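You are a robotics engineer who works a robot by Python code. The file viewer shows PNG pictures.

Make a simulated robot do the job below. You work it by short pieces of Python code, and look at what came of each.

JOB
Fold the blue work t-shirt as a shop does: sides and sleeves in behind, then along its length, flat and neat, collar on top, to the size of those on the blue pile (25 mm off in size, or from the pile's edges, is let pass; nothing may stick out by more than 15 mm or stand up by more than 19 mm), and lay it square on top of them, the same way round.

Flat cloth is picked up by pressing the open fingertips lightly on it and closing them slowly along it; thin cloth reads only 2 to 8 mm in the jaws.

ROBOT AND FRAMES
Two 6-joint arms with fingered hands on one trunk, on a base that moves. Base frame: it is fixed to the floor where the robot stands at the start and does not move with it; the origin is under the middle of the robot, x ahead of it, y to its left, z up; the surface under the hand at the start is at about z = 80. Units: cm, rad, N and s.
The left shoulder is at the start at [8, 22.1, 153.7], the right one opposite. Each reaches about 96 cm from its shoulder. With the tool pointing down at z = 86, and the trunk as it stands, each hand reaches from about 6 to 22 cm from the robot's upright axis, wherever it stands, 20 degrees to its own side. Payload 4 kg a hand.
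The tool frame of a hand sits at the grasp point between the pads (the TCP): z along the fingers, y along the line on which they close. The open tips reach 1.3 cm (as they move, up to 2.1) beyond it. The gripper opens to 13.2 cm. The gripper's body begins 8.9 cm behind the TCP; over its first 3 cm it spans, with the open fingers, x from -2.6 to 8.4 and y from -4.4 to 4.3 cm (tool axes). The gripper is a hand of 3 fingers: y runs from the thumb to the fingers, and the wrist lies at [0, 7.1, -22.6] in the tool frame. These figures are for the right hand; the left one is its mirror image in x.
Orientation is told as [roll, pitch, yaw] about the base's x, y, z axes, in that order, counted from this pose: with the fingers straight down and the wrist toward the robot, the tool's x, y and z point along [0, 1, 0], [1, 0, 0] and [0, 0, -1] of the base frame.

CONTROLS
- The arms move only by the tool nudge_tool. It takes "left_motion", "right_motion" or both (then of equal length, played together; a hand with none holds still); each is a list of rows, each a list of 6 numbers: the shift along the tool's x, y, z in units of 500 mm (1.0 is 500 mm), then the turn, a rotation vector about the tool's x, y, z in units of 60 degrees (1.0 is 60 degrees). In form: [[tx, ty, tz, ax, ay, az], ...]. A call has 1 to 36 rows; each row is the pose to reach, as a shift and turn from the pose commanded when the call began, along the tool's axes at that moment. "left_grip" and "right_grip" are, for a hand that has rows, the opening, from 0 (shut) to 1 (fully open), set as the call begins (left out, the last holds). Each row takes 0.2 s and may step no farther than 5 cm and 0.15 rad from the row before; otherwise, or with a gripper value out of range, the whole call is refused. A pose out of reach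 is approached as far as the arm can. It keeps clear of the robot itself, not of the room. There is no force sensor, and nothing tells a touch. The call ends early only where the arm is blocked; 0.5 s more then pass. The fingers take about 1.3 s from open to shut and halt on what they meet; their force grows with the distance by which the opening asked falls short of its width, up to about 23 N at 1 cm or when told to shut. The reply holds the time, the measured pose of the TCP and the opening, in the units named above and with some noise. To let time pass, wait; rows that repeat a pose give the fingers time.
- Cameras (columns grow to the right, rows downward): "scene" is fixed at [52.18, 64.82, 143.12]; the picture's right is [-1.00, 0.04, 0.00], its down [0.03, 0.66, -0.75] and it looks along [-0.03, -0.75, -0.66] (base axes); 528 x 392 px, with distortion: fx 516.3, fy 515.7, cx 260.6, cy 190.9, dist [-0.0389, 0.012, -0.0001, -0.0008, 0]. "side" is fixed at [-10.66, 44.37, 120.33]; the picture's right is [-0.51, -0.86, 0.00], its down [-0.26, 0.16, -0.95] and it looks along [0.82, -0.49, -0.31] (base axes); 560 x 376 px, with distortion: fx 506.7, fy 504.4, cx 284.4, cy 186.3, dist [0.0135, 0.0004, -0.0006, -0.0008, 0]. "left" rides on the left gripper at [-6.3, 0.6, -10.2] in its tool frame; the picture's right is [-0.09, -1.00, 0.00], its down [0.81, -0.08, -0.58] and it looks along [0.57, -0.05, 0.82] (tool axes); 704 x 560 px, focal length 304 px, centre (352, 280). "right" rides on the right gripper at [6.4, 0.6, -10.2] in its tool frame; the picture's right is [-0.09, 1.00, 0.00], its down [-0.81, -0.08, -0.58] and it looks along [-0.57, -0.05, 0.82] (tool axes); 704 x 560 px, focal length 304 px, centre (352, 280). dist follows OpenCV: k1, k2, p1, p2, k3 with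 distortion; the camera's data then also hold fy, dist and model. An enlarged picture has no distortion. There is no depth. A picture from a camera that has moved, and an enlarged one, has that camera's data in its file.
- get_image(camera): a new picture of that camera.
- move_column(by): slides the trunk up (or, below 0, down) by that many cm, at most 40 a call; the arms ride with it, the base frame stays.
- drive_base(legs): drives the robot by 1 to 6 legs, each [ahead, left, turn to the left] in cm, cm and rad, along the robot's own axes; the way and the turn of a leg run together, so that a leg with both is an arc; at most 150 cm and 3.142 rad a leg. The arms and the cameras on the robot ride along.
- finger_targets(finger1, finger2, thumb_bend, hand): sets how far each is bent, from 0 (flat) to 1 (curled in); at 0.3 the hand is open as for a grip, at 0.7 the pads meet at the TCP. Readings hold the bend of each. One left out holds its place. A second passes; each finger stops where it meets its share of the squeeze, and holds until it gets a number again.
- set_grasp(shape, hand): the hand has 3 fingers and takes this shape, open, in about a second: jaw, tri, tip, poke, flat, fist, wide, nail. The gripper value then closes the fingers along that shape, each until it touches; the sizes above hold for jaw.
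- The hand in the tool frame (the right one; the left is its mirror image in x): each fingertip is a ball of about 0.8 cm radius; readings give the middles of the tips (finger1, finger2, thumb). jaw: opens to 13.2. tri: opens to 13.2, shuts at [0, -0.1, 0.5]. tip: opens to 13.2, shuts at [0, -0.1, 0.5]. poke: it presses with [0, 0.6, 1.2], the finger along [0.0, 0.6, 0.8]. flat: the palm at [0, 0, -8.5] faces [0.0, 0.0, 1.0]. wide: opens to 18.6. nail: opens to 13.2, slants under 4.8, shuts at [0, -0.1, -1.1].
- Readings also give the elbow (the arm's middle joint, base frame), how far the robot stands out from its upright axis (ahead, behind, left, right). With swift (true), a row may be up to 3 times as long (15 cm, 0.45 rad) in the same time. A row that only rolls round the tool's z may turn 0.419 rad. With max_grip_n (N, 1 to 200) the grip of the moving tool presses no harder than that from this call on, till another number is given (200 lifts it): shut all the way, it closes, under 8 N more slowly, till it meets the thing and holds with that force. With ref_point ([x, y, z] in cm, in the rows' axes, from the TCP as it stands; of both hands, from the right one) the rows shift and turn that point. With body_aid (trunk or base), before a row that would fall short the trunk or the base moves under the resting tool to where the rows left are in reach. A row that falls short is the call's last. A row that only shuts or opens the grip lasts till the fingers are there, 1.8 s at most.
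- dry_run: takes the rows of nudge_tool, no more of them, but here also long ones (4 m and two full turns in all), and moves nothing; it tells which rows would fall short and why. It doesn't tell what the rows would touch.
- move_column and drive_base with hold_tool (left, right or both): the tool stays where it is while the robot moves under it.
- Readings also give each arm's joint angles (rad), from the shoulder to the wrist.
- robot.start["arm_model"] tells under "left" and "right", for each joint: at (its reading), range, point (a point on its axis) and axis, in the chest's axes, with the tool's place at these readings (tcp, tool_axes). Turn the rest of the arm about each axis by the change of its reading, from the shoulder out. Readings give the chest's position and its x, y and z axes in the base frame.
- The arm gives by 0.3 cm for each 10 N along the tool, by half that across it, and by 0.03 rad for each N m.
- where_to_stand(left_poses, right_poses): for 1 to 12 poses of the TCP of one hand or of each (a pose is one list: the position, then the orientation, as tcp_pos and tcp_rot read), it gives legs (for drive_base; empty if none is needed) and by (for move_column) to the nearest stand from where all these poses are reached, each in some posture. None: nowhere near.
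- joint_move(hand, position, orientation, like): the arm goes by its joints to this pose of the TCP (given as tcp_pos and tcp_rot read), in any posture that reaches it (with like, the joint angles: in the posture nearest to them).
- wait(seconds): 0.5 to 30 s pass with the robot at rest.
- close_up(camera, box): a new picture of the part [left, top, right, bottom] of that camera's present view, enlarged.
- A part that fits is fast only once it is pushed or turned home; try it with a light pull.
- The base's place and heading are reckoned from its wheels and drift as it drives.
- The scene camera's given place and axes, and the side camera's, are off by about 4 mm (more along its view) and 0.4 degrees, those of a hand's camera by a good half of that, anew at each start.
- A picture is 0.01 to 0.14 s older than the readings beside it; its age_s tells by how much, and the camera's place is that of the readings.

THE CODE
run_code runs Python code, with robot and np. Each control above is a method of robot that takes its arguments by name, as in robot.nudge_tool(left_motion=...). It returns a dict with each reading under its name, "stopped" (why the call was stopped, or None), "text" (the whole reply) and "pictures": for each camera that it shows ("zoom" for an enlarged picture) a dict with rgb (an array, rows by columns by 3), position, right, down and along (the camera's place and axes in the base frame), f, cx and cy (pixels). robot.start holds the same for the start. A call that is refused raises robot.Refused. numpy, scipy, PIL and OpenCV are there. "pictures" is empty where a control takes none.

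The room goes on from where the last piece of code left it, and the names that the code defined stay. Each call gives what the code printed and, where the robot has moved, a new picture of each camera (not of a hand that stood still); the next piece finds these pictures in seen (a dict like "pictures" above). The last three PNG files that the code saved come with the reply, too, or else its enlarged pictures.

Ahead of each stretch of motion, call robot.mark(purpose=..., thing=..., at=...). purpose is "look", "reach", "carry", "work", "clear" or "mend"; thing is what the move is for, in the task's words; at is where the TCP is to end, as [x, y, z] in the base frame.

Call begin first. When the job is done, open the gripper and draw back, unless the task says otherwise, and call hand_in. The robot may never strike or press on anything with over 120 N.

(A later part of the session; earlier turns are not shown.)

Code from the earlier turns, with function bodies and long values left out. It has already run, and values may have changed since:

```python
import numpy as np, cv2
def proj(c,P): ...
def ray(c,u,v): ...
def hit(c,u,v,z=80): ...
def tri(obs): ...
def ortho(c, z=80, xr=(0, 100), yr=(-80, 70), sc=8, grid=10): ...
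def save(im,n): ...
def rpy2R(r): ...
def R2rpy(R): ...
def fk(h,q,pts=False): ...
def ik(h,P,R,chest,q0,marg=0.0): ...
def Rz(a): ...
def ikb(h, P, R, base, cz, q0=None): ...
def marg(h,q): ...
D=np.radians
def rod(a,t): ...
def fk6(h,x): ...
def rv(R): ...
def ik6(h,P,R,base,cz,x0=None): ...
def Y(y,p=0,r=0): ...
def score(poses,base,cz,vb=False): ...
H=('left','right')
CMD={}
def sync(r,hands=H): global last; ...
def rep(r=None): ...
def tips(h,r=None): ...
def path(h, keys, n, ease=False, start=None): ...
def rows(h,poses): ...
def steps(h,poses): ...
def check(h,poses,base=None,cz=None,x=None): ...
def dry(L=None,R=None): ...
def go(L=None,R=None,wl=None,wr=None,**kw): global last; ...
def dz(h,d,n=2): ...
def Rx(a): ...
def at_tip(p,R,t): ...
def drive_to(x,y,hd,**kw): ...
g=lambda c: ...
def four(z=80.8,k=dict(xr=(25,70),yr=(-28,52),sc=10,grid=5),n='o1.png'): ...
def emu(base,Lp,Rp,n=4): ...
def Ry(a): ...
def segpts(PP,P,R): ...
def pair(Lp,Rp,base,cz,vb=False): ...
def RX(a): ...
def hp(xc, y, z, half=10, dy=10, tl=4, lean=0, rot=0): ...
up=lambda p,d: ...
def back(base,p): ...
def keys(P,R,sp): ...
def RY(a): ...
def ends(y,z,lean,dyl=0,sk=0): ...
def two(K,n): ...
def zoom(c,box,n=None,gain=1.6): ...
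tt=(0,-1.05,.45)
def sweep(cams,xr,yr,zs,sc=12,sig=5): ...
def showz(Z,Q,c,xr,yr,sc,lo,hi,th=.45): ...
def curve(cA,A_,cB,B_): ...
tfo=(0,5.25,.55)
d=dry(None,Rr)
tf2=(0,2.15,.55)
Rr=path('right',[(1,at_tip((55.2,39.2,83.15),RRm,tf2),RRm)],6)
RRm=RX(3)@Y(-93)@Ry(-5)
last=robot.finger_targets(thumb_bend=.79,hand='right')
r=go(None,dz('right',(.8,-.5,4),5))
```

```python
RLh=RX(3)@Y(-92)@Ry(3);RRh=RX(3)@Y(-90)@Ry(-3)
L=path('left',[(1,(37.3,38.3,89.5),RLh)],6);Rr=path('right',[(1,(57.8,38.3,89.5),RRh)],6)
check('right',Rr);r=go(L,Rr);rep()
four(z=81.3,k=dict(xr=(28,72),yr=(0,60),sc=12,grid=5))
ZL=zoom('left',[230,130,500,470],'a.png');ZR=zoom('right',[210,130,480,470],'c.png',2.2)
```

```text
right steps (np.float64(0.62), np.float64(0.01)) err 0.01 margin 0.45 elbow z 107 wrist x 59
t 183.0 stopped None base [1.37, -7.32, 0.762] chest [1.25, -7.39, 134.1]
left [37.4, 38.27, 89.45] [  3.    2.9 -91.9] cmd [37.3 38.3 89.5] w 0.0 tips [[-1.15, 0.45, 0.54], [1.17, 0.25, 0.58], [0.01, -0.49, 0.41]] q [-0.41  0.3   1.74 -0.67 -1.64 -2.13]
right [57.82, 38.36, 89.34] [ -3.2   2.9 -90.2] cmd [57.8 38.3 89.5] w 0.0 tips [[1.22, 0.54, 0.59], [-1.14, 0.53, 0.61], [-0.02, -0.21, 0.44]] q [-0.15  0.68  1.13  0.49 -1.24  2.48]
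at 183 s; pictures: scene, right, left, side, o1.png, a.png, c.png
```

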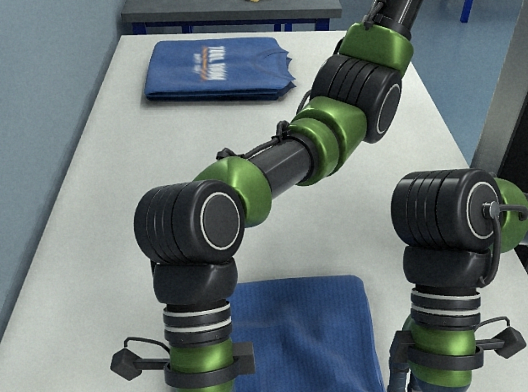

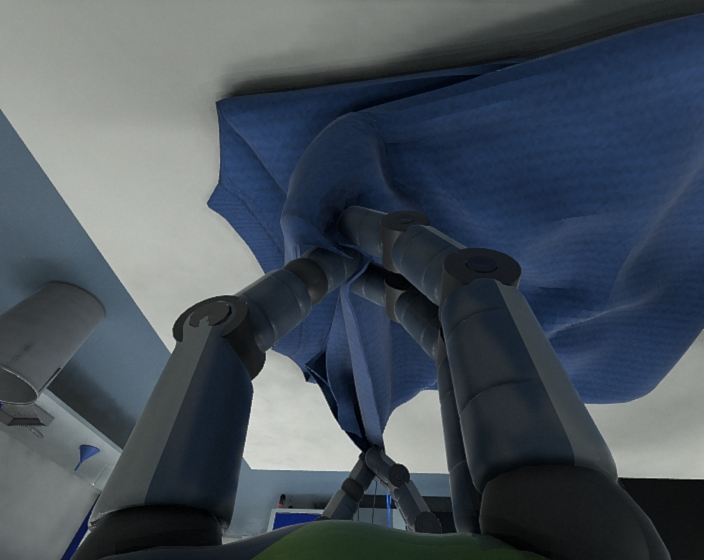

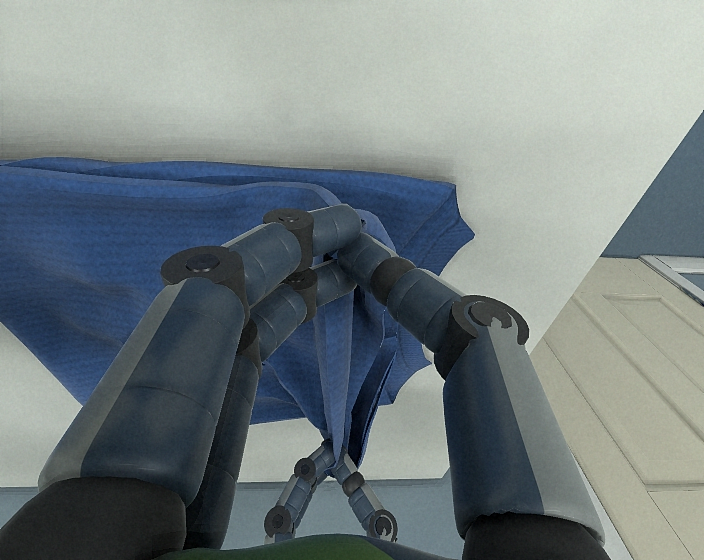

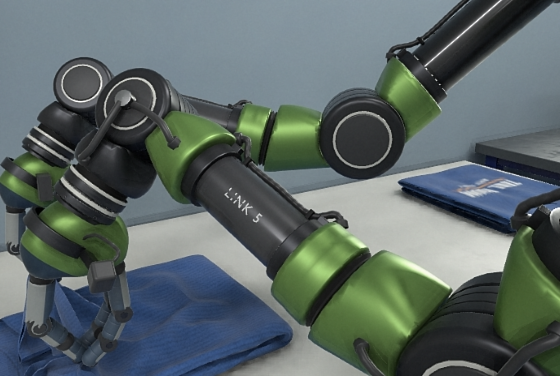

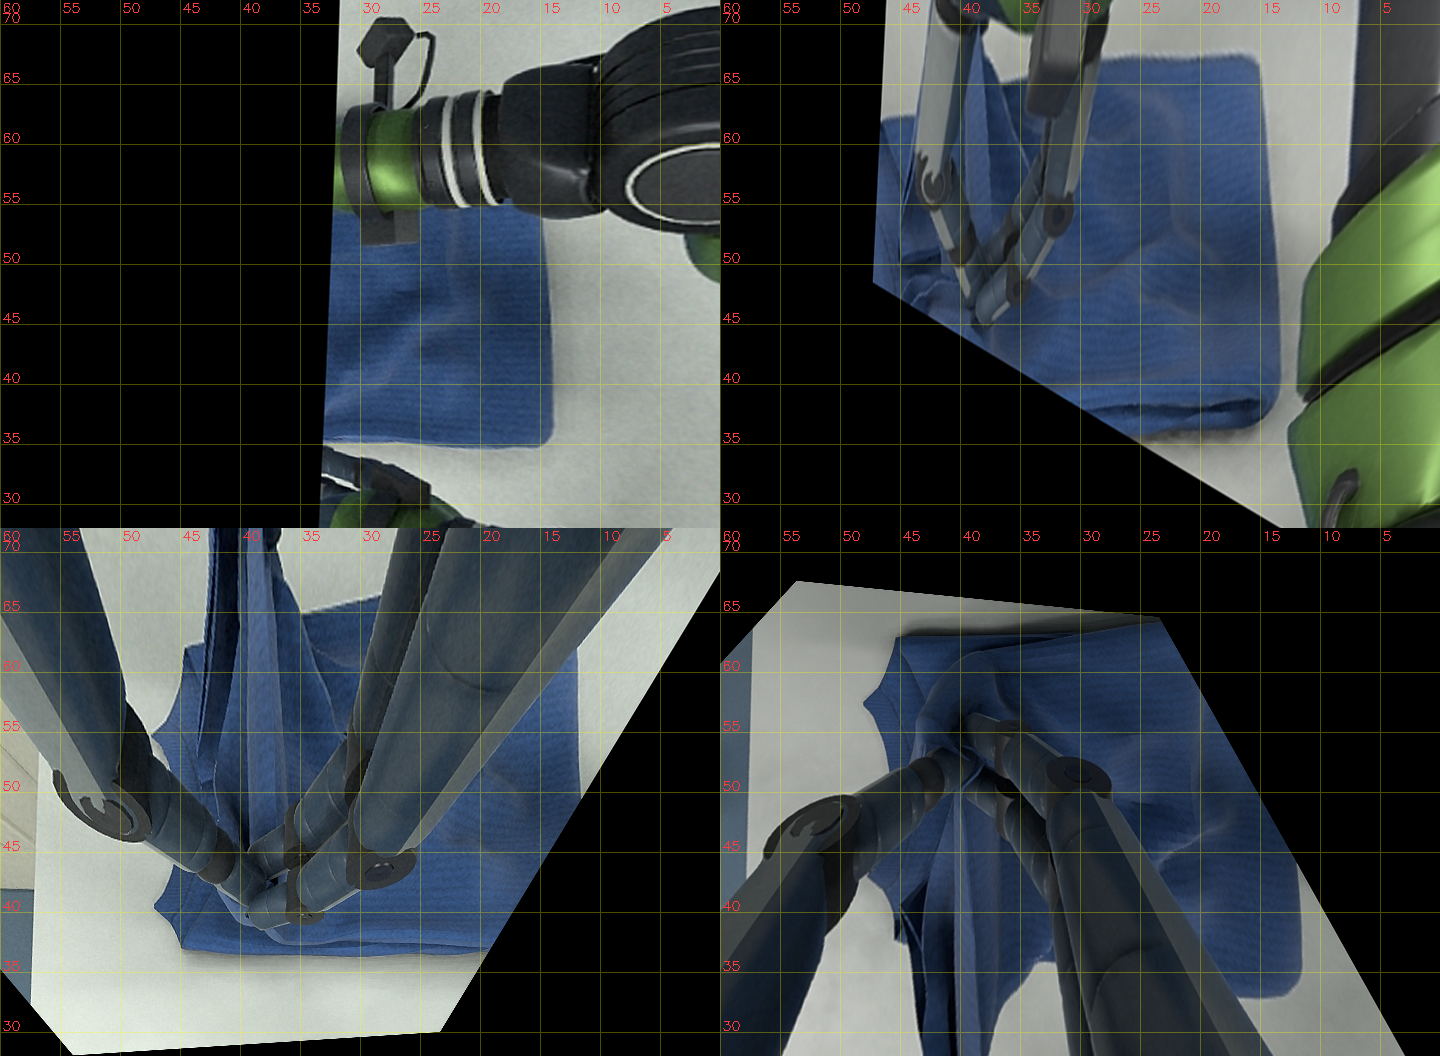

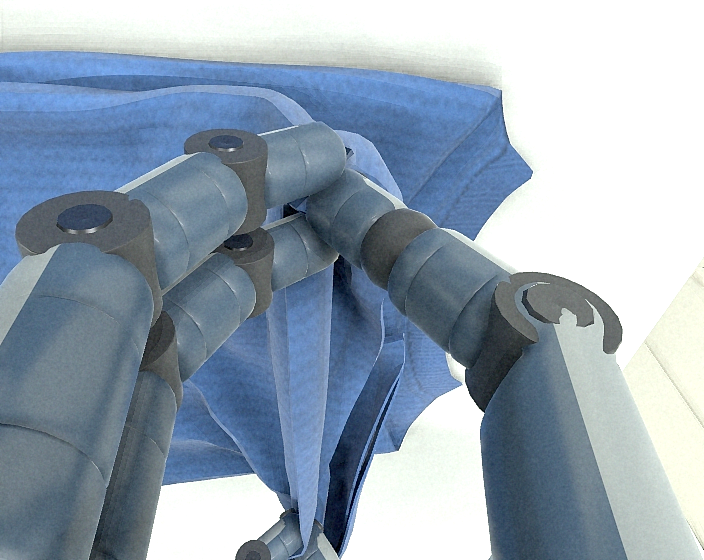

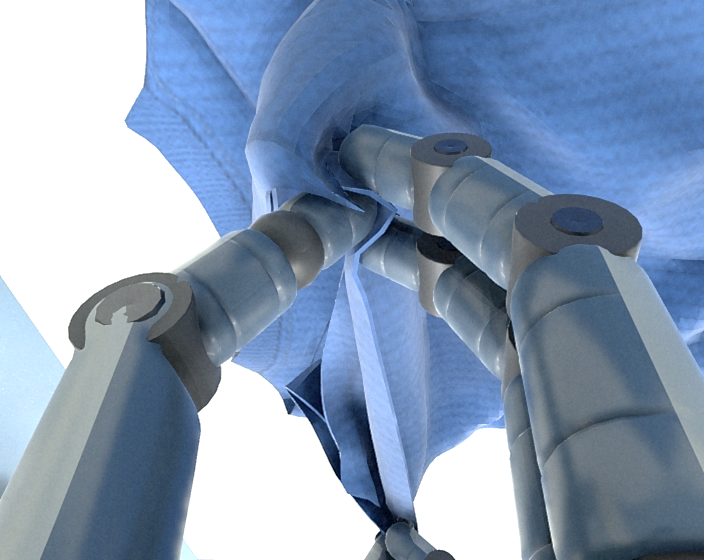

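```python
robot.mark(purpose='work',thing='lay the hem on the shoulders',at=[57.9,43.4,83.4])
RLh=RX(-5)@Y(-92)@Ry(3);RRh=RX(9)@Y(-92)@Ry(0)
L=path('left',[(.55,(37.4,41.2,86.2),RX(0)@Y(-92)@Ry(3)),(1,(37.5,43.3,83.4),RLh)],8);Rr=path('right',[(.55,(57.9,41.1,86.2),RX(6)@Y(-91)@Ry(-1.5)),(1,(58,43.2,83.5),RRh)],8)
check('left',L);check('right',Rr);d=dry(L,Rr);print(d['text'][:200])
assert 'every row' in d['text']
r=go(L,Rr);rep()
ZL=zoom('left',[230,130,500,470],'a.png');ZR=zoom('right',[210,100,480,470],'c.png',2.2)
```

```text
left steps (np.float64(1.01), np.float64(0.029)) err 0.00 margin 0.38 elbow z 99 wrist x 36
right steps (np.float64(1.0), np.float64(0.018)) err 0.00 margin 0.52 elbow z 107 wrist x 59
every row is in reach
left fingertips at the last pose, as now bent (base frame): [[36.3, 42.9, 82.8], [38.7, 43.0, 82.8], [37.6, 43.7, 82.9]]
right fingertips at the last pose, as now bent (base fram
t 185.1 stopped None base [1.37, -7.32, 0.762] chest [1.23, -7.33, 134.1]
left [37.53, 43.28, 83.37] [  3.3  -5.  -91.9] cmd [37.5 43.3 83.4] w 0.0 tips [[-1.15, 0.45, 0.54], [1.17, 0.25, 0.58], [0.01, -0.49, 0.41]] q [-0.26  0.36  1.51 -0.49 -1.49 -2.13]
right [58.04, 43.26, 83.41] [ -0.3   8.9 -92. ] cmd [58.  43.2 83.5] w 0.0 tips [[1.22, 0.54, 0.59], [-1.14, 0.53, 0.61], [0.05, -0.31, 0.47]] q [-0.2   0.73  0.85  0.56 -0.89  2.36]
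at 185 s; pictures: scene, right, left, side, a.png, c.png
```

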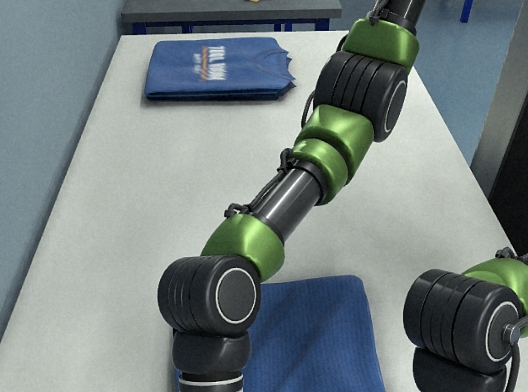

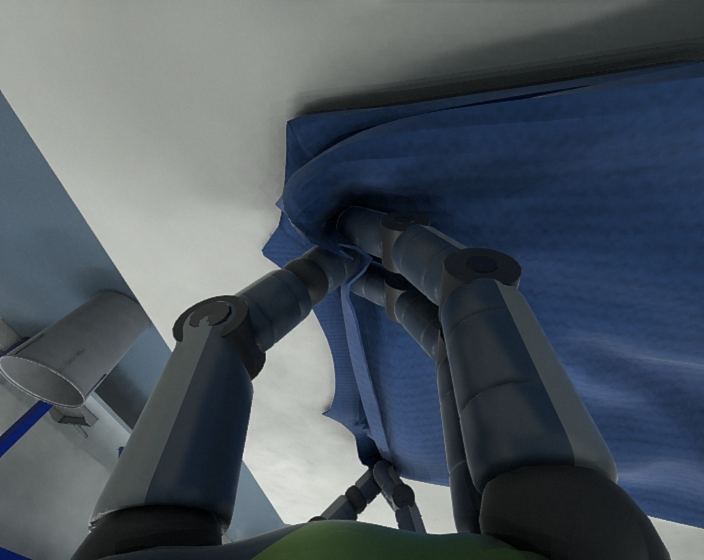

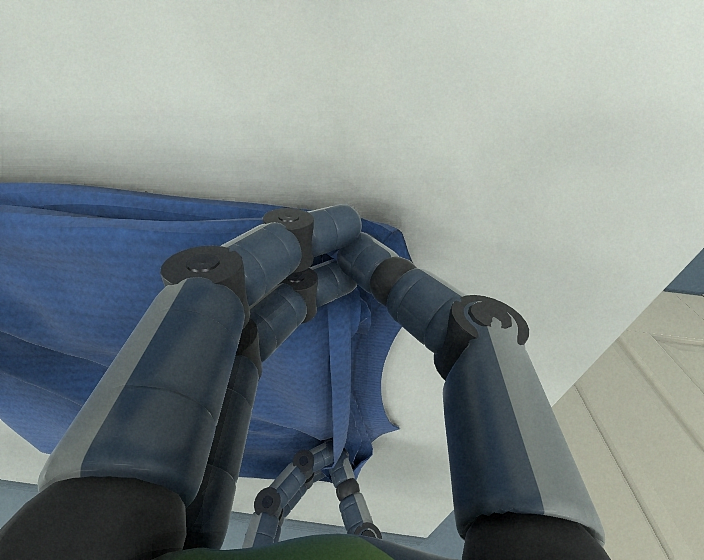

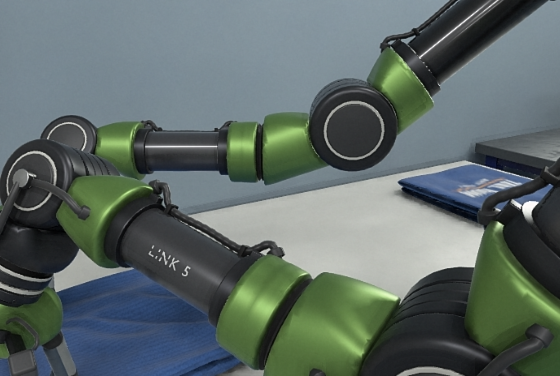

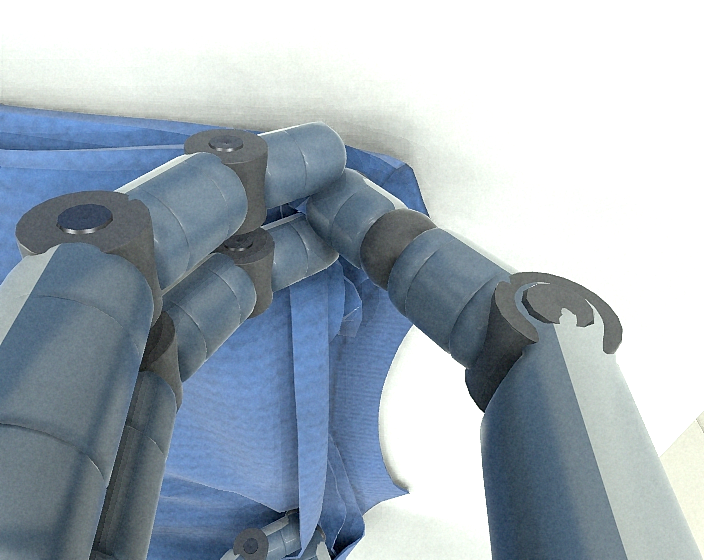

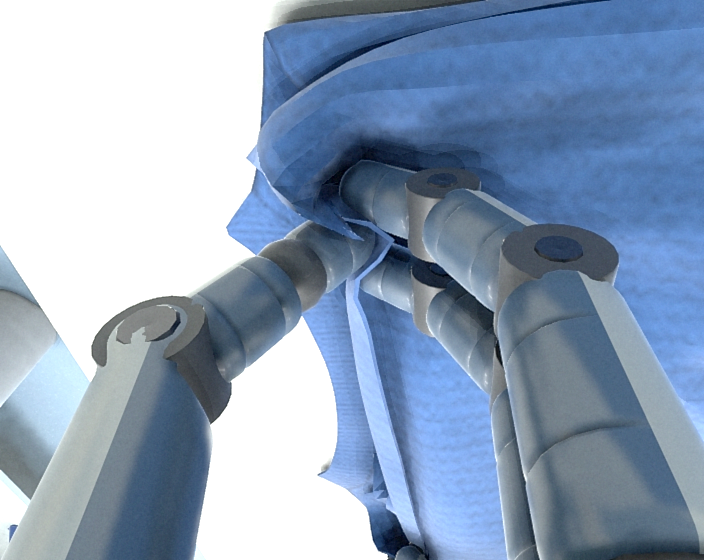

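```python
robot.mark(purpose='clear',thing='hem of the blue t-shirt',at=[60,42,90])
for h in H: last=robot.finger_targets(finger1=.7,finger2=.7,thumb_bend=.42,hand=h)
Pl,Rl=CMD['left'];Pr,Rr0=CMD['right'];RRh2=RX(16)@Y(-92)@Ry(2)
L=path('left',[(.5,Pl+[0,2.6,0],Rl),(.72,Pl+[.3,3,2.5],Rl),(1,(39.5,38,91),Y(-95)@Ry(4))],14)
Rr=path('right',[(.5,Pr+[2.2,3,-.1],RRh2),(.72,Pr+[2.5,3.2,2.5],RRh2),(1,(59,38,91),RX(5)@Y(-85)@Ry(-3))],14)
check('left',L);check('right',Rr);d=dry(L,Rr);print(d['text'][:200])
assert 'every row' in d['text']
r=go(L,Rr);rep()
ZL=zoom('left',[330,100,600,400],'a.png');ZR=zoom('right',[130,80,400,400],'c.png',2.2)
```

```text
left steps (np.float64(3.6), np.float64(0.039)) err 0.01 margin 0.35 elbow z 100 wrist x 37
right steps (np.float64(3.6), np.float64(0.093)) err 0.01 margin 0.39 elbow z 107 wrist x 61
every row is in reach
left fingertips at the last pose, as now bent (base frame): [[38.3, 37.3, 90.4], [40.7, 37.1, 90.5], [40.0, 43.5, 90.5]]
right fingertips at the last pose, as now bent (base fram
t 191.4 stopped None base [1.37, -7.32, 0.762] chest [1.27, -7.33, 134.1]
left [39.51, 37.98, 90.93] [  4.1  -0.1 -94.8] cmd [39.5 38.  91. ] w 4.95 tips [[-1.13, 0.8, 0.52], [1.23, 0.76, 0.45], [0.07, -5.61, 0.35]] q [-0.41  0.36  1.71 -0.59 -1.66 -2.17]
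right [59.14, 38.08, 90.89] [ -2.3   5.2 -85.1] cmd [59. 38. 91.] w 4.95 tips [[1.2, 0.8, 0.53], [-1.25, 0.77, 0.46], [-0.01, -5.48, 0.43]] q [-0.12  0.69  1.15  0.57 -1.28  2.37]
at 191 s; pictures: scene, right, left, side, a.png, c.png
```

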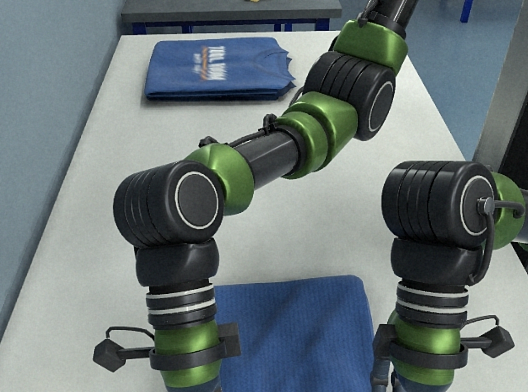

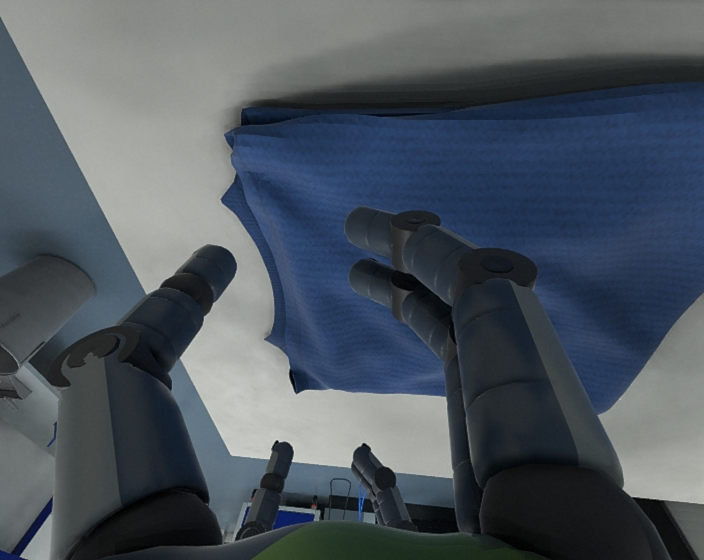

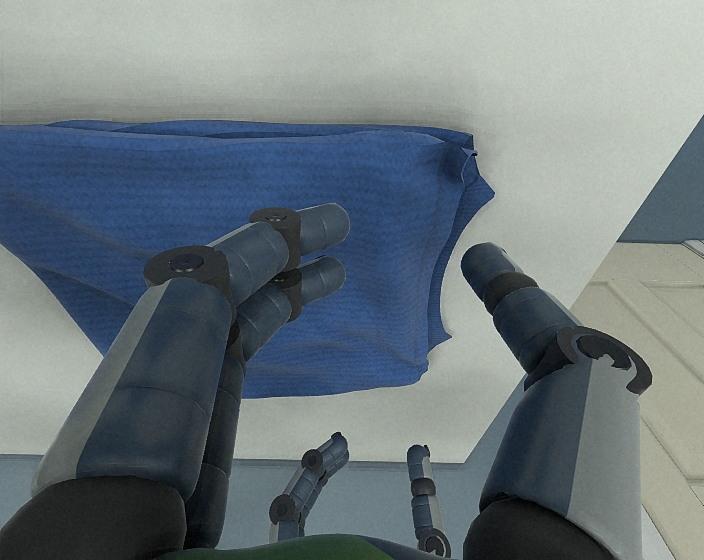

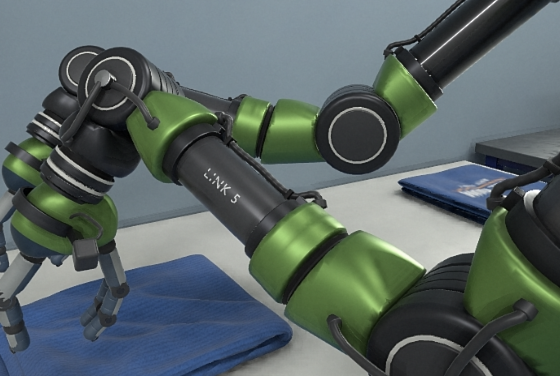

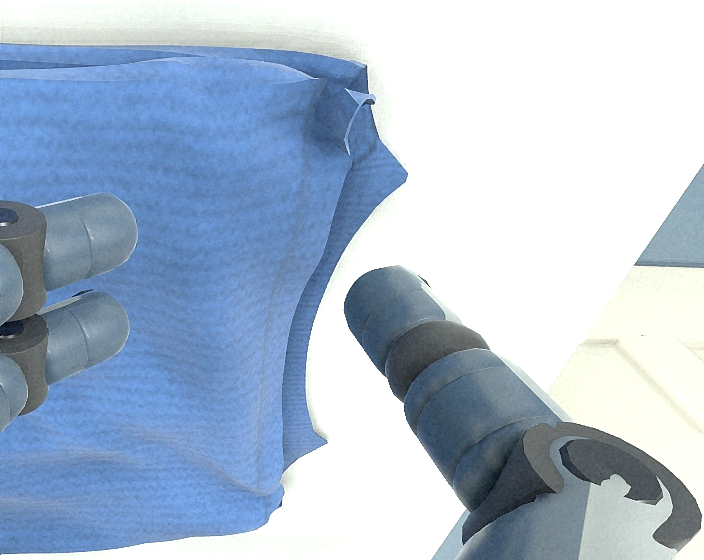

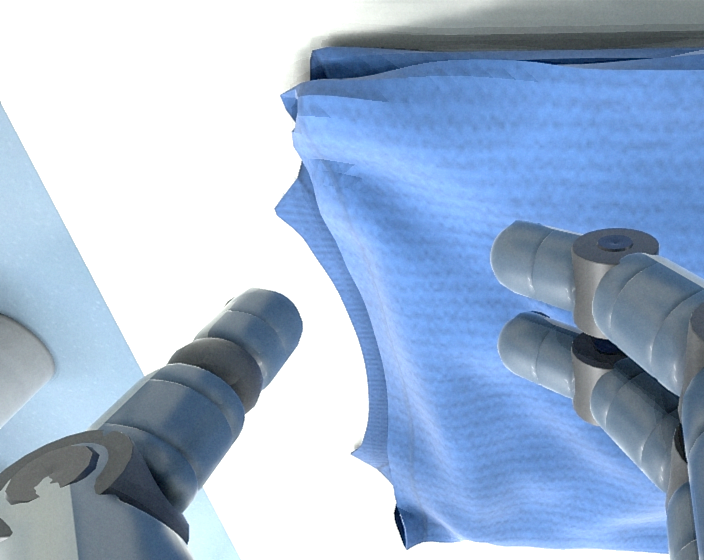

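```python
B1={'left':g('left'),'right':g('right')}
robot.mark(purpose='reach',thing='fold edge of the folded blue t-shirt',at=[59.5,16,83])
RL4=Y(-98)@Ry(4);RR4=Y(-80)@Ry(-4)
L=path('left',[(1,(40.5,17,90),RL4)],8);Rr=path('right',[(1,(59.5,18,90),RR4)],8)
check('left',L);check('right',Rr);d=dry(L,Rr);print(d['text'][:200])
assert 'every row' in d['text']
r=go(L,Rr);rep()
B2={'left':g('left'),'right':g('right')}
four(z=81.8,k=dict(xr=(28,72),yr=(0,60),sc=12,grid=5))
xr,yr=(33,68),(8,50);out=[]
for h in H:
    Z,Q=sweep([B1[h],B2[h]],xr,yr,np.arange(80,86,.1),sc=18,sig=8);out.append(showz(Z,Q,None,xr,yr,18,80,85,.4))
save(np.hstack(out),'a.png')
```

```text
left steps (np.float64(2.63), np.float64(0.007)) err 0.00 margin 0.14 elbow z 99 wrist x 38
right steps (np.float64(2.5), np.float64(0.016)) err 0.00 margin 0.30 elbow z 100 wrist x 62
every row is in reach
left fingertips at the last pose, as now bent (base frame): [[39.3, 16.3, 89.4], [41.6, 16.0, 89.5], [41.3, 22.5, 89.6]]
right fingertips at the last pose, as now bent (base fram
t 193.6 stopped None base [1.37, -7.33, 0.762] chest [1.24, -7.55, 134.1]
left [40.57, 16.94, 89.94] [  3.9   0.1 -97.7] cmd [40.5 17.  90. ] w 4.95 tips [[-1.13, 0.8, 0.52], [1.23, 0.76, 0.45], [0.07, -5.61, 0.35]] q [-0.84  0.3   1.77 -0.73 -1.87 -1.9 ]
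right [59.56, 17.98, 89.94] [ -4.    0.  -80.2] cmd [59.5 18.  90. ] w 4.95 tips [[1.2, 0.8, 0.53], [-1.25, 0.77, 0.46], [-0.01, -5.48, 0.43]] q [ 0.13  0.38  1.66  0.65 -1.7   2.25]
at 194 s; pictures: scene, right, left, side, o1.png, a.png
```

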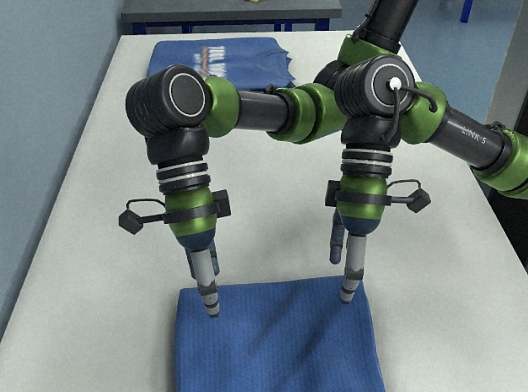

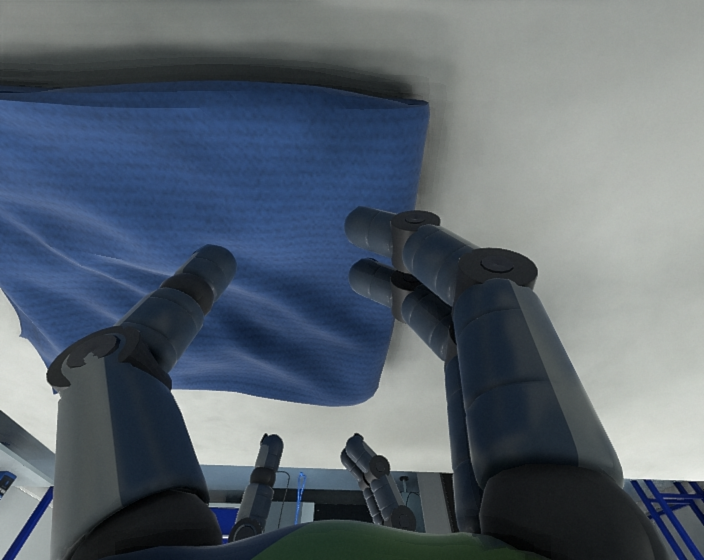

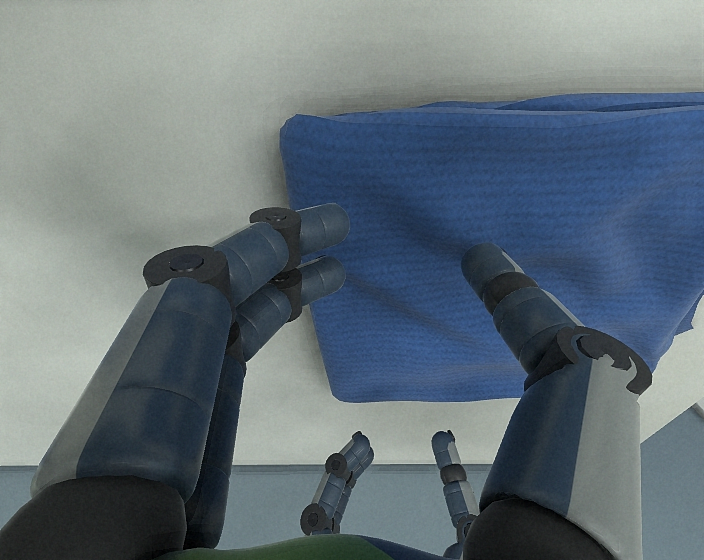

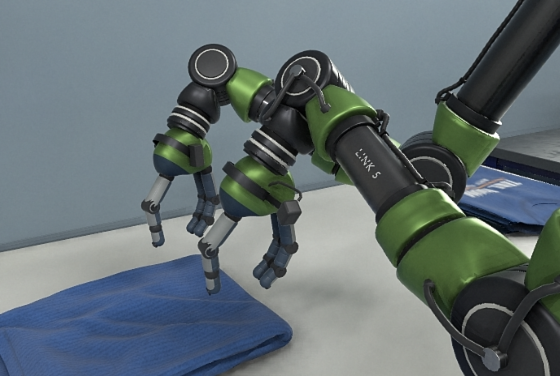

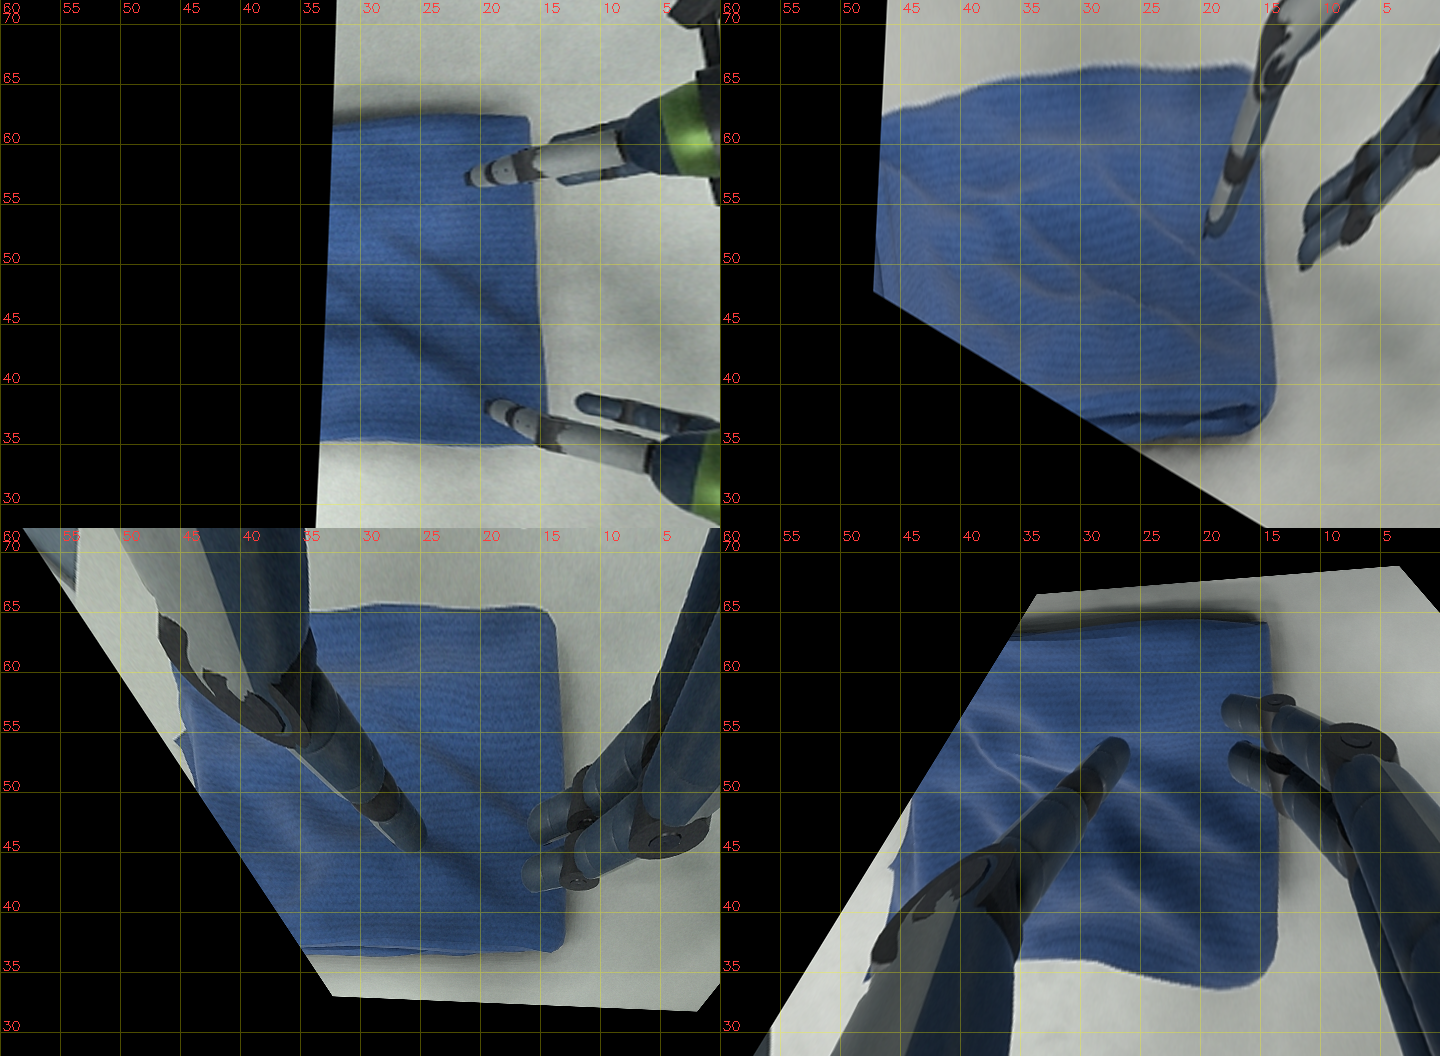

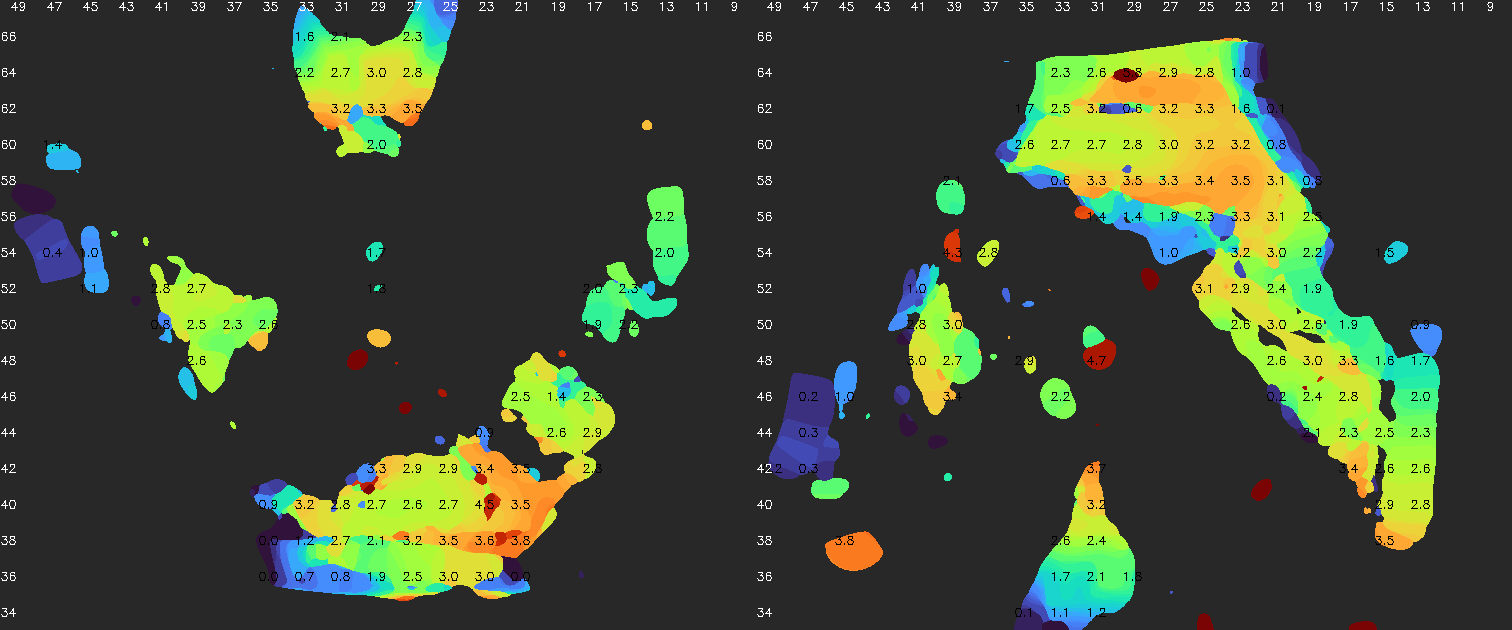

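```python
ZL=zoom('left',[260,70,480,230],'a.png');ZR=zoom('right',[200,50,450,200],'b.png',2.4);ZS=zoom('side',[150,270,310,376],'c.png')
```

```text
at 194 s; pictures: a.png, b.png, c.png
```

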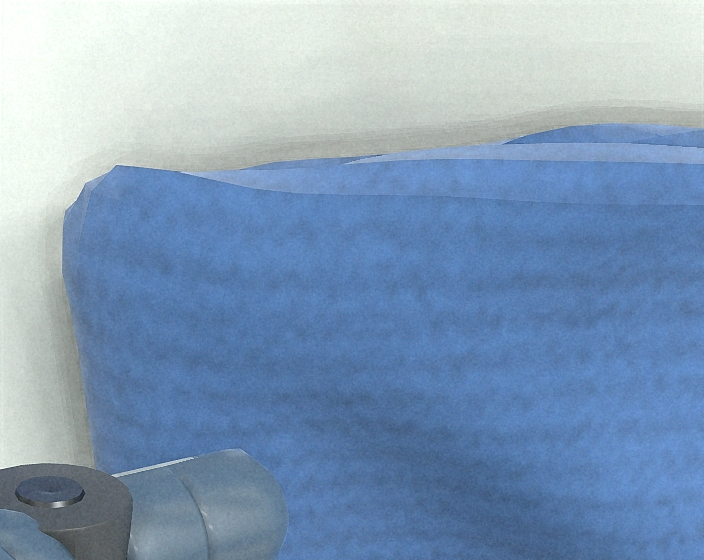

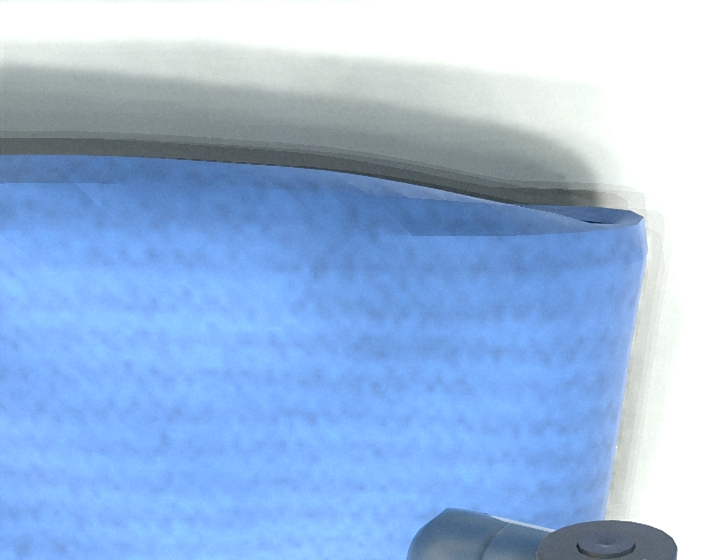

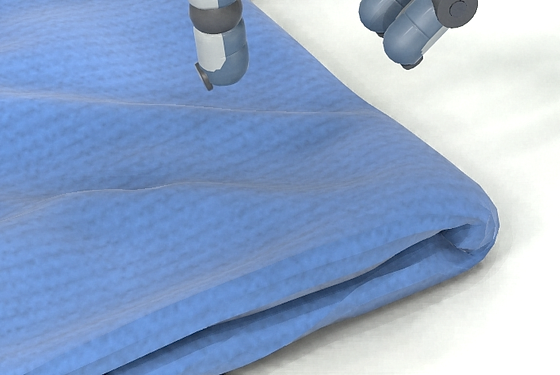

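```python
print('far shoulder',hit(B1['right'],243,108,80.8),'far hem',hit(B1['right'],224,134,81.3),hit(B1['right'],236,127,81.8),'far nose',hit(B2['right'],429,102,81),hit(B2['right'],422,150,81.1),hit(B2['right'],416,200,81.1))
print('near shoulder',hit(B1['left'],472,135,80.8),'near hem',hit(B1['left'],475,153,82),hit(B1['left'],462,185,81.8),'near nose',hit(B2['left'],280,130,81.5),hit(B2['left'],285,180,81.4),hit(B2['left'],289,205,81.4))
print('tips',tri([(B1['left'],495,194),(B1['right'],264,339)]),tri([(B1['left'],451,337),(B1['right'],221,201)]))
print('hem mid',hit(B1['left'],432,280,82),hit(B1['right'],277,280,82))
k=dict(xr=(30,70),yr=(5,55),sc=15,grid=5)
save(np.hstack([ortho(B1['left'],z=81.3,**k),ortho(B1['right'],z=81.3,**k)]),'o1.png')
```

```text
far shoulder [63.02 45.46 80.8 ] far hem [61.69 46.77 81.3 ] [62.19 45.7  81.8 ] far nose [64.06 14.21 81.  ] [61.64 14.06 81.1 ] [58.57 13.76 81.1 ]
near shoulder [37.16 45.08 80.8 ] near hem [37.85 45.08 82.  ] [39.86 44.85 81.8 ] near nose [37.46 13.05 81.5 ] [40.27 12.8  81.4 ] [41.91 12.76 81.4 ]
tips (array([41.32, 48.36, 79.83]), [0.2537187548271601, 0.2537187548271716]) (array([56.81, 48.57, 79.95]), [0.3292951441238344, 0.32929514412381294])
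hem mid [47.46 44.25 82.  ] [51.07 45.   82.  ]
at 194 s; pictures: o1.png
```

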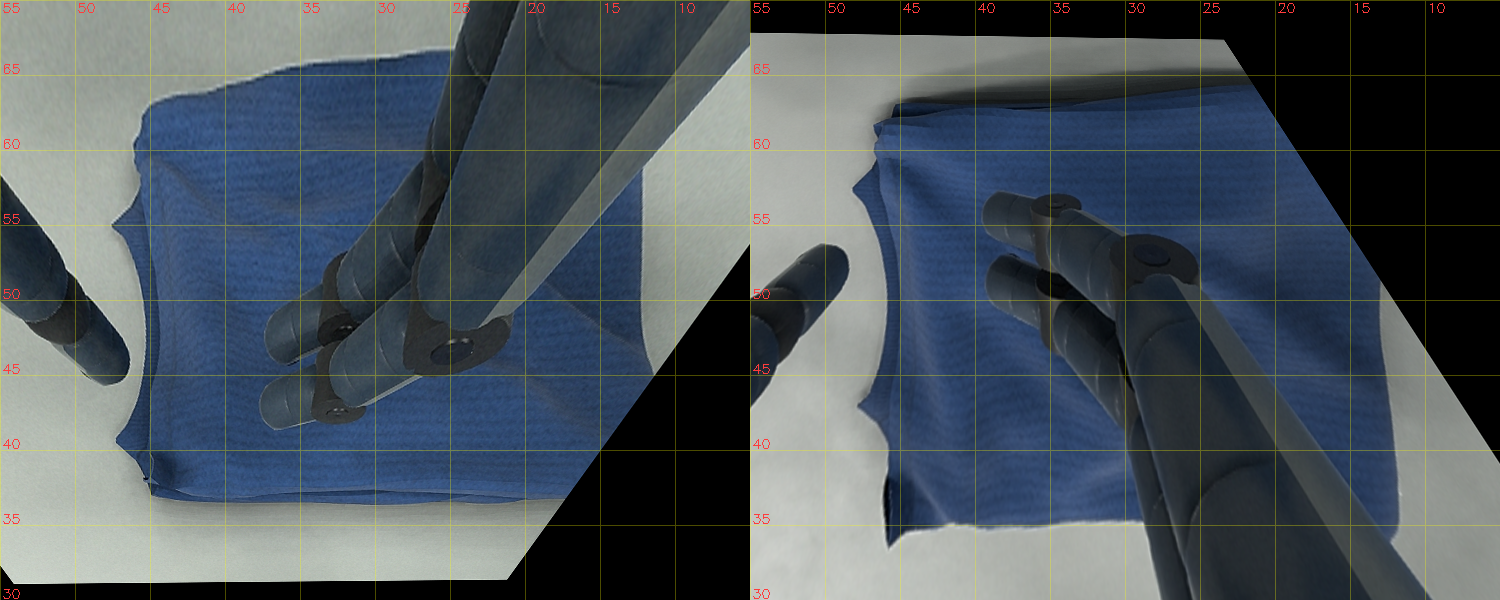

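```python
b=last['robot x, y, heading'];bn=(b[0],b[1],np.degrees(b[2]))
RLg=RX(20)@Y(-93)@Ry(2);RRg=RX(16)@Y(-84)@Ry(-2)
pair((at_tip((40.3,15.5,83.3),RLg,tt),RLg),(at_tip((60.7,17.6,83),RRg,tt),RRg),bn,134,True)
def hold(c,rot,pitch=0,half=10.2,dy=4):
    # rot 0: fold edge along x (as gripped); -90: on the pile. pitch>0: fingers point to the thumb side
    M=Rz(D(rot));c=np.array(c,float)
    return (c+M@[-half,0,0],M@RX(pitch)@Y(-90-dy)),(c+M@[half,0,0],M@RX(pitch)@Y(-90+dy))
for cz,z,rot,c in [(134,98,0,(50.5,20)),(154,118,0,(50.5,20)),(154,121,-15,(47,17)),(154,121,-31,(45,13))]:
    for p in (10,25): pair(*hold((*c,z),rot,p),bn,cz,True)
res=[]
for cz in (134,139,144):
 for bx in (0,4):
  for by in (-26,-32):
   for hd in (-10,-18,-26):
    B_=(bx,by,hd)
    v=np.array([pair(*hold((41,-54,120),-90,20,dy=6),B_,cz),pair(*hold((57,-54,103),-90,0,dy=6),B_,cz),pair(*hold((75,-54,86.5),-90,-10,dy=6),B_,cz)])
    res.append((v[:,0].min(),v[:,1].min(),cz,*B_,*v[:,0]))
res.sort(reverse=True)
for r_ in res[:10]:print(np.array(r_))
```

```text
(1.37, -7.33) [40.23 14.36 83.36] m 0.15 0.59 gap 8.6 elb 99 98 [-1.06  0.3   1.46 -1.07 -1.86 -1.61] [ 0.27  0.19  1.63  0.89 -1.41  2.  ]
(1.37, -7.33) [40.3 20.  98. ] m 0.00 0.35 gap 15.3 elb 101 101 [-0.87  0.41  1.81 -1.   -2.01 -2.09] [ 0.15  0.39  1.84  0.71 -1.65  2.39]
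(1.37, -7.33) [40.3 20.  98. ] m 0.08 0.53 gap 13.9 elb 101 99 [-0.97  0.38  1.74 -1.26 -1.92 -2.06] [ 0.25  0.28  1.89  0.95 -1.48  2.28]
(1.37, -7.33) [ 40.3  20.  118. ] m 0.00 0.35 gap 15.3 elb 121 121 [-0.87  0.41  1.81 -1.   -2.01 -2.09] [ 0.15  0.39  1.84  0.71 -1.65  2.39]
(1.37, -7.33) [ 40.3  20.  118. ] m 0.08 0.53 gap 13.9 elb 121 119 [-0.97  0.38  1.74 -1.26 -1.92 -2.06] [ 0.25  0.28  1.89  0.95 -1.48  2.28]
(1.37, -7.33) [ 37.15  19.64 121.  ] m 0.07 0.31 gap 18.7 elb 120 119 [-0.88  0.33  2.05 -0.93 -1.94 -2.35] [ 0.17  0.25  2.17  0.57 -1.7   2.64]
(1.37, -7.33) [ 37.15  19.64 121.  ] m 0.20 0.32 gap 17.7 elb 119 117 [-1.    0.26  2.03 -1.19 -1.8  -2.29] [ 0.26  0.1   2.24  0.76 -1.45  2.53]
(1.37, -7.33) [ 36.26  18.25 121.  ] m 0.17 0.15 gap 20.3 elb 119 117 [-0.89  0.25  2.17 -0.78 -1.83 -2.5 ] [ 0.21  0.08  2.41  0.4  -1.69  2.81]
(1.37, -7.33) [ 36.26  18.25 121.  ] m 0.36 0.08 gap 19.5 elb 118 116 [-1.02  0.15  2.18 -1.03 -1.65 -2.42] [ 0.3  -0.11  2.49  0.56 -1.37  2.69]
[ -3.52  20.4  139.     4.   -26.   -18.    -1.4    0.19  -3.52]
[ -6.1   19.05 134.     4.   -26.   -10.    -6.1    0.16   0.15]
[ -6.46  20.4  134.     4.   -32.   -18.    -6.46   0.07   0.04]
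[ -7.33  20.4  139.     4.   -32.   -10.    -7.33   0.1    0.17]
[ -8.07  20.4  134.     0.   -26.   -18.    -2.2    0.15  -8.07]
[ -8.35  20.4  139.     4.   -32.   -18.    -4.83   0.09  -8.35]
[ -8.39  20.4  144.     4.   -32.   -10.    -8.39   0.13  -3.51]
[ -8.44  20.4  134.     4.   -32.   -10.    -8.44   0.07   0.14]
[ -9.84  20.4  139.     4.   -26.   -26.     0.     0.19  -9.84]
[-10.13  20.4  139.     4.   -32.   -26.    -1.27   0.09 -10.13]
at 194 s; pictures: none, as the robot has not moved
```

```python
res=[]
for bx in (-1,1.5):
 for by in (-13,-17,-21):
  for hd in (30,37,44):
    B_=(bx,by,hd)
    v=np.array([pair((at_tip((40.3,15.5,83.3),RLg,tt),RLg),(at_tip((60.7,17.6,83),RRg,tt),RRg),B_,134),pair((at_tip((40.3,17.5,82.5),RLg,tt),RLg),(at_tip((60.7,18.6,82.3),RRg,tt),RRg),B_,134),pair(*hold((50.5,20,98),0,20),B_,134)])
    res.append((v[:,0].min(),v[:,1].min(),*B_,*v[:,0]))
res.sort(reverse=True)
for r_ in res[:10]:print(np.array(r_))
res=[]
for cz in (134,137,140):
 for bx in (2,5):
  for by in (-28,-33):
   for hd in (-12,-18,-24):
    B_=(bx,by,hd)
    v=np.array([pair(*hold((42,-54,119),-90,35,dy=6),B_,cz),pair(*hold((57,-54,103),-90,10,dy=6),B_,cz),pair(*hold((75,-54,86.5),-90,-8,dy=6),B_,cz)])
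    res.append((v[:,0].min(),v[:,1].min(),cz,*B_,*v[:,0]))
res.sort(reverse=True)
for r_ in res[:10]:print(np.array(r_))
B_=res[0][3:6]
for p in [((42,-54,119),-90,35),((57,-54,103),-90,10),((75,-54,86.5),-90,-8)]:pair(*hold(*p,dy=6),B_,res[0][2],True)
```

```text
[  0.28  12.17  -1.   -21.    44.     0.39   0.44   0.28]
[  0.27  12.76   1.5  -21.    44.     0.38   0.43   0.27]
[  0.25  12.61  -1.   -21.    37.     0.36   0.41   0.25]
[  0.24  13.12   1.5  -21.    37.     0.35   0.4    0.24]
[  0.23  13.08  -1.   -21.    30.     0.34   0.39   0.23]
[  0.22  11.01  -1.   -17.    44.     0.33   0.37   0.22]
[  0.22  13.43   1.5  -21.    30.     0.32   0.38   0.22]
[  0.2   11.62   1.5  -17.    44.     0.31   0.36   0.2 ]
[  0.19  11.44  -1.   -17.    37.     0.29   0.34   0.19]
[  0.17  12.     1.5  -17.    37.     0.27   0.32   0.17]
[ -6.07  20.4  134.     2.   -28.   -24.    -1.72   0.14  -6.07]
[ -6.89  19.41 134.     2.   -28.   -12.    -6.89   0.15   0.18]
[ -7.55  19.11 134.     5.   -28.   -18.    -7.55   0.14   0.23]
[ -7.67  20.4  134.     2.   -33.   -18.    -7.67   0.07  -1.76]
[ -7.78  18.92 137.     5.   -28.   -18.    -7.78   0.17   0.01]
[ -9.56  17.18 134.     5.   -28.   -12.    -9.56   0.15   0.21]
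[ -9.59  17.03 140.     5.   -28.   -12.    -9.59   0.21   0.26]
[-10.13  16.88 137.     5.   -28.   -12.   -10.13   0.18   0.23]
[-10.29  20.35 134.     5.   -33.   -24.    -8.28   0.07 -10.29]
[-10.51  20.4  134.     2.   -33.   -12.   -10.51   0.07   0.14]
(2, -28) [ 42.  -43.8 119. ] m 0.07 -1.72 gap 20.4 elb 102 100 [-1.    0.43  2.43 -1.28 -1.77 -2.93] [ 0.11  0.36  2.57  0.58 -1.69  2.98]
(2, -28) [ 57.  -43.8 103. ] m 0.31 0.14 gap 20.4 elb 100 103 [-0.43  0.37  2.06 -0.56 -1.7  -2.69] [-0.14  0.48  1.87  0.28 -1.52  2.86]
(2, -28) [ 75.  -43.8  86.5] m 0.33 -6.07 gap 20.4 elb 108 123 [-0.12  0.71  1.02 -0.23 -1.22 -2.68] [-0.23  1.35  0.25  0.24 -0.6   2.73]
at 194 s; pictures: none, as the robot has not moved
```

```python
print(last.keys())
save(g('scene')['rgb'],'sc.png'); save(g('left')['rgb'],'l.png'); save(g('right')['rgb'],'r.png')
```

```text
dict_keys(['stopped', 'text', 't', 'left_tcp_pos', 'left_tcp_rot', 'left_grip_width', 'left_shape', 'left_bend', 'left_fingertips', 'left_joint angles', 'left_elbow', 'right_tcp_pos', 'right_tcp_rot', 'right_grip_width', 'right_shape', 'right_bend', 'right_fingertips', 'right_joint angles', 'right_elbow', "left joints allow a turn about the tool's z of", "right joints allow a turn about the tool's z of", 'trunk travel left (down, up)', 'robot x, y, heading', 'stands out', 'chest position', 'chest axes', 'pictures'])
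at 194 s; pictures: sc.png, l.png, r.png
```

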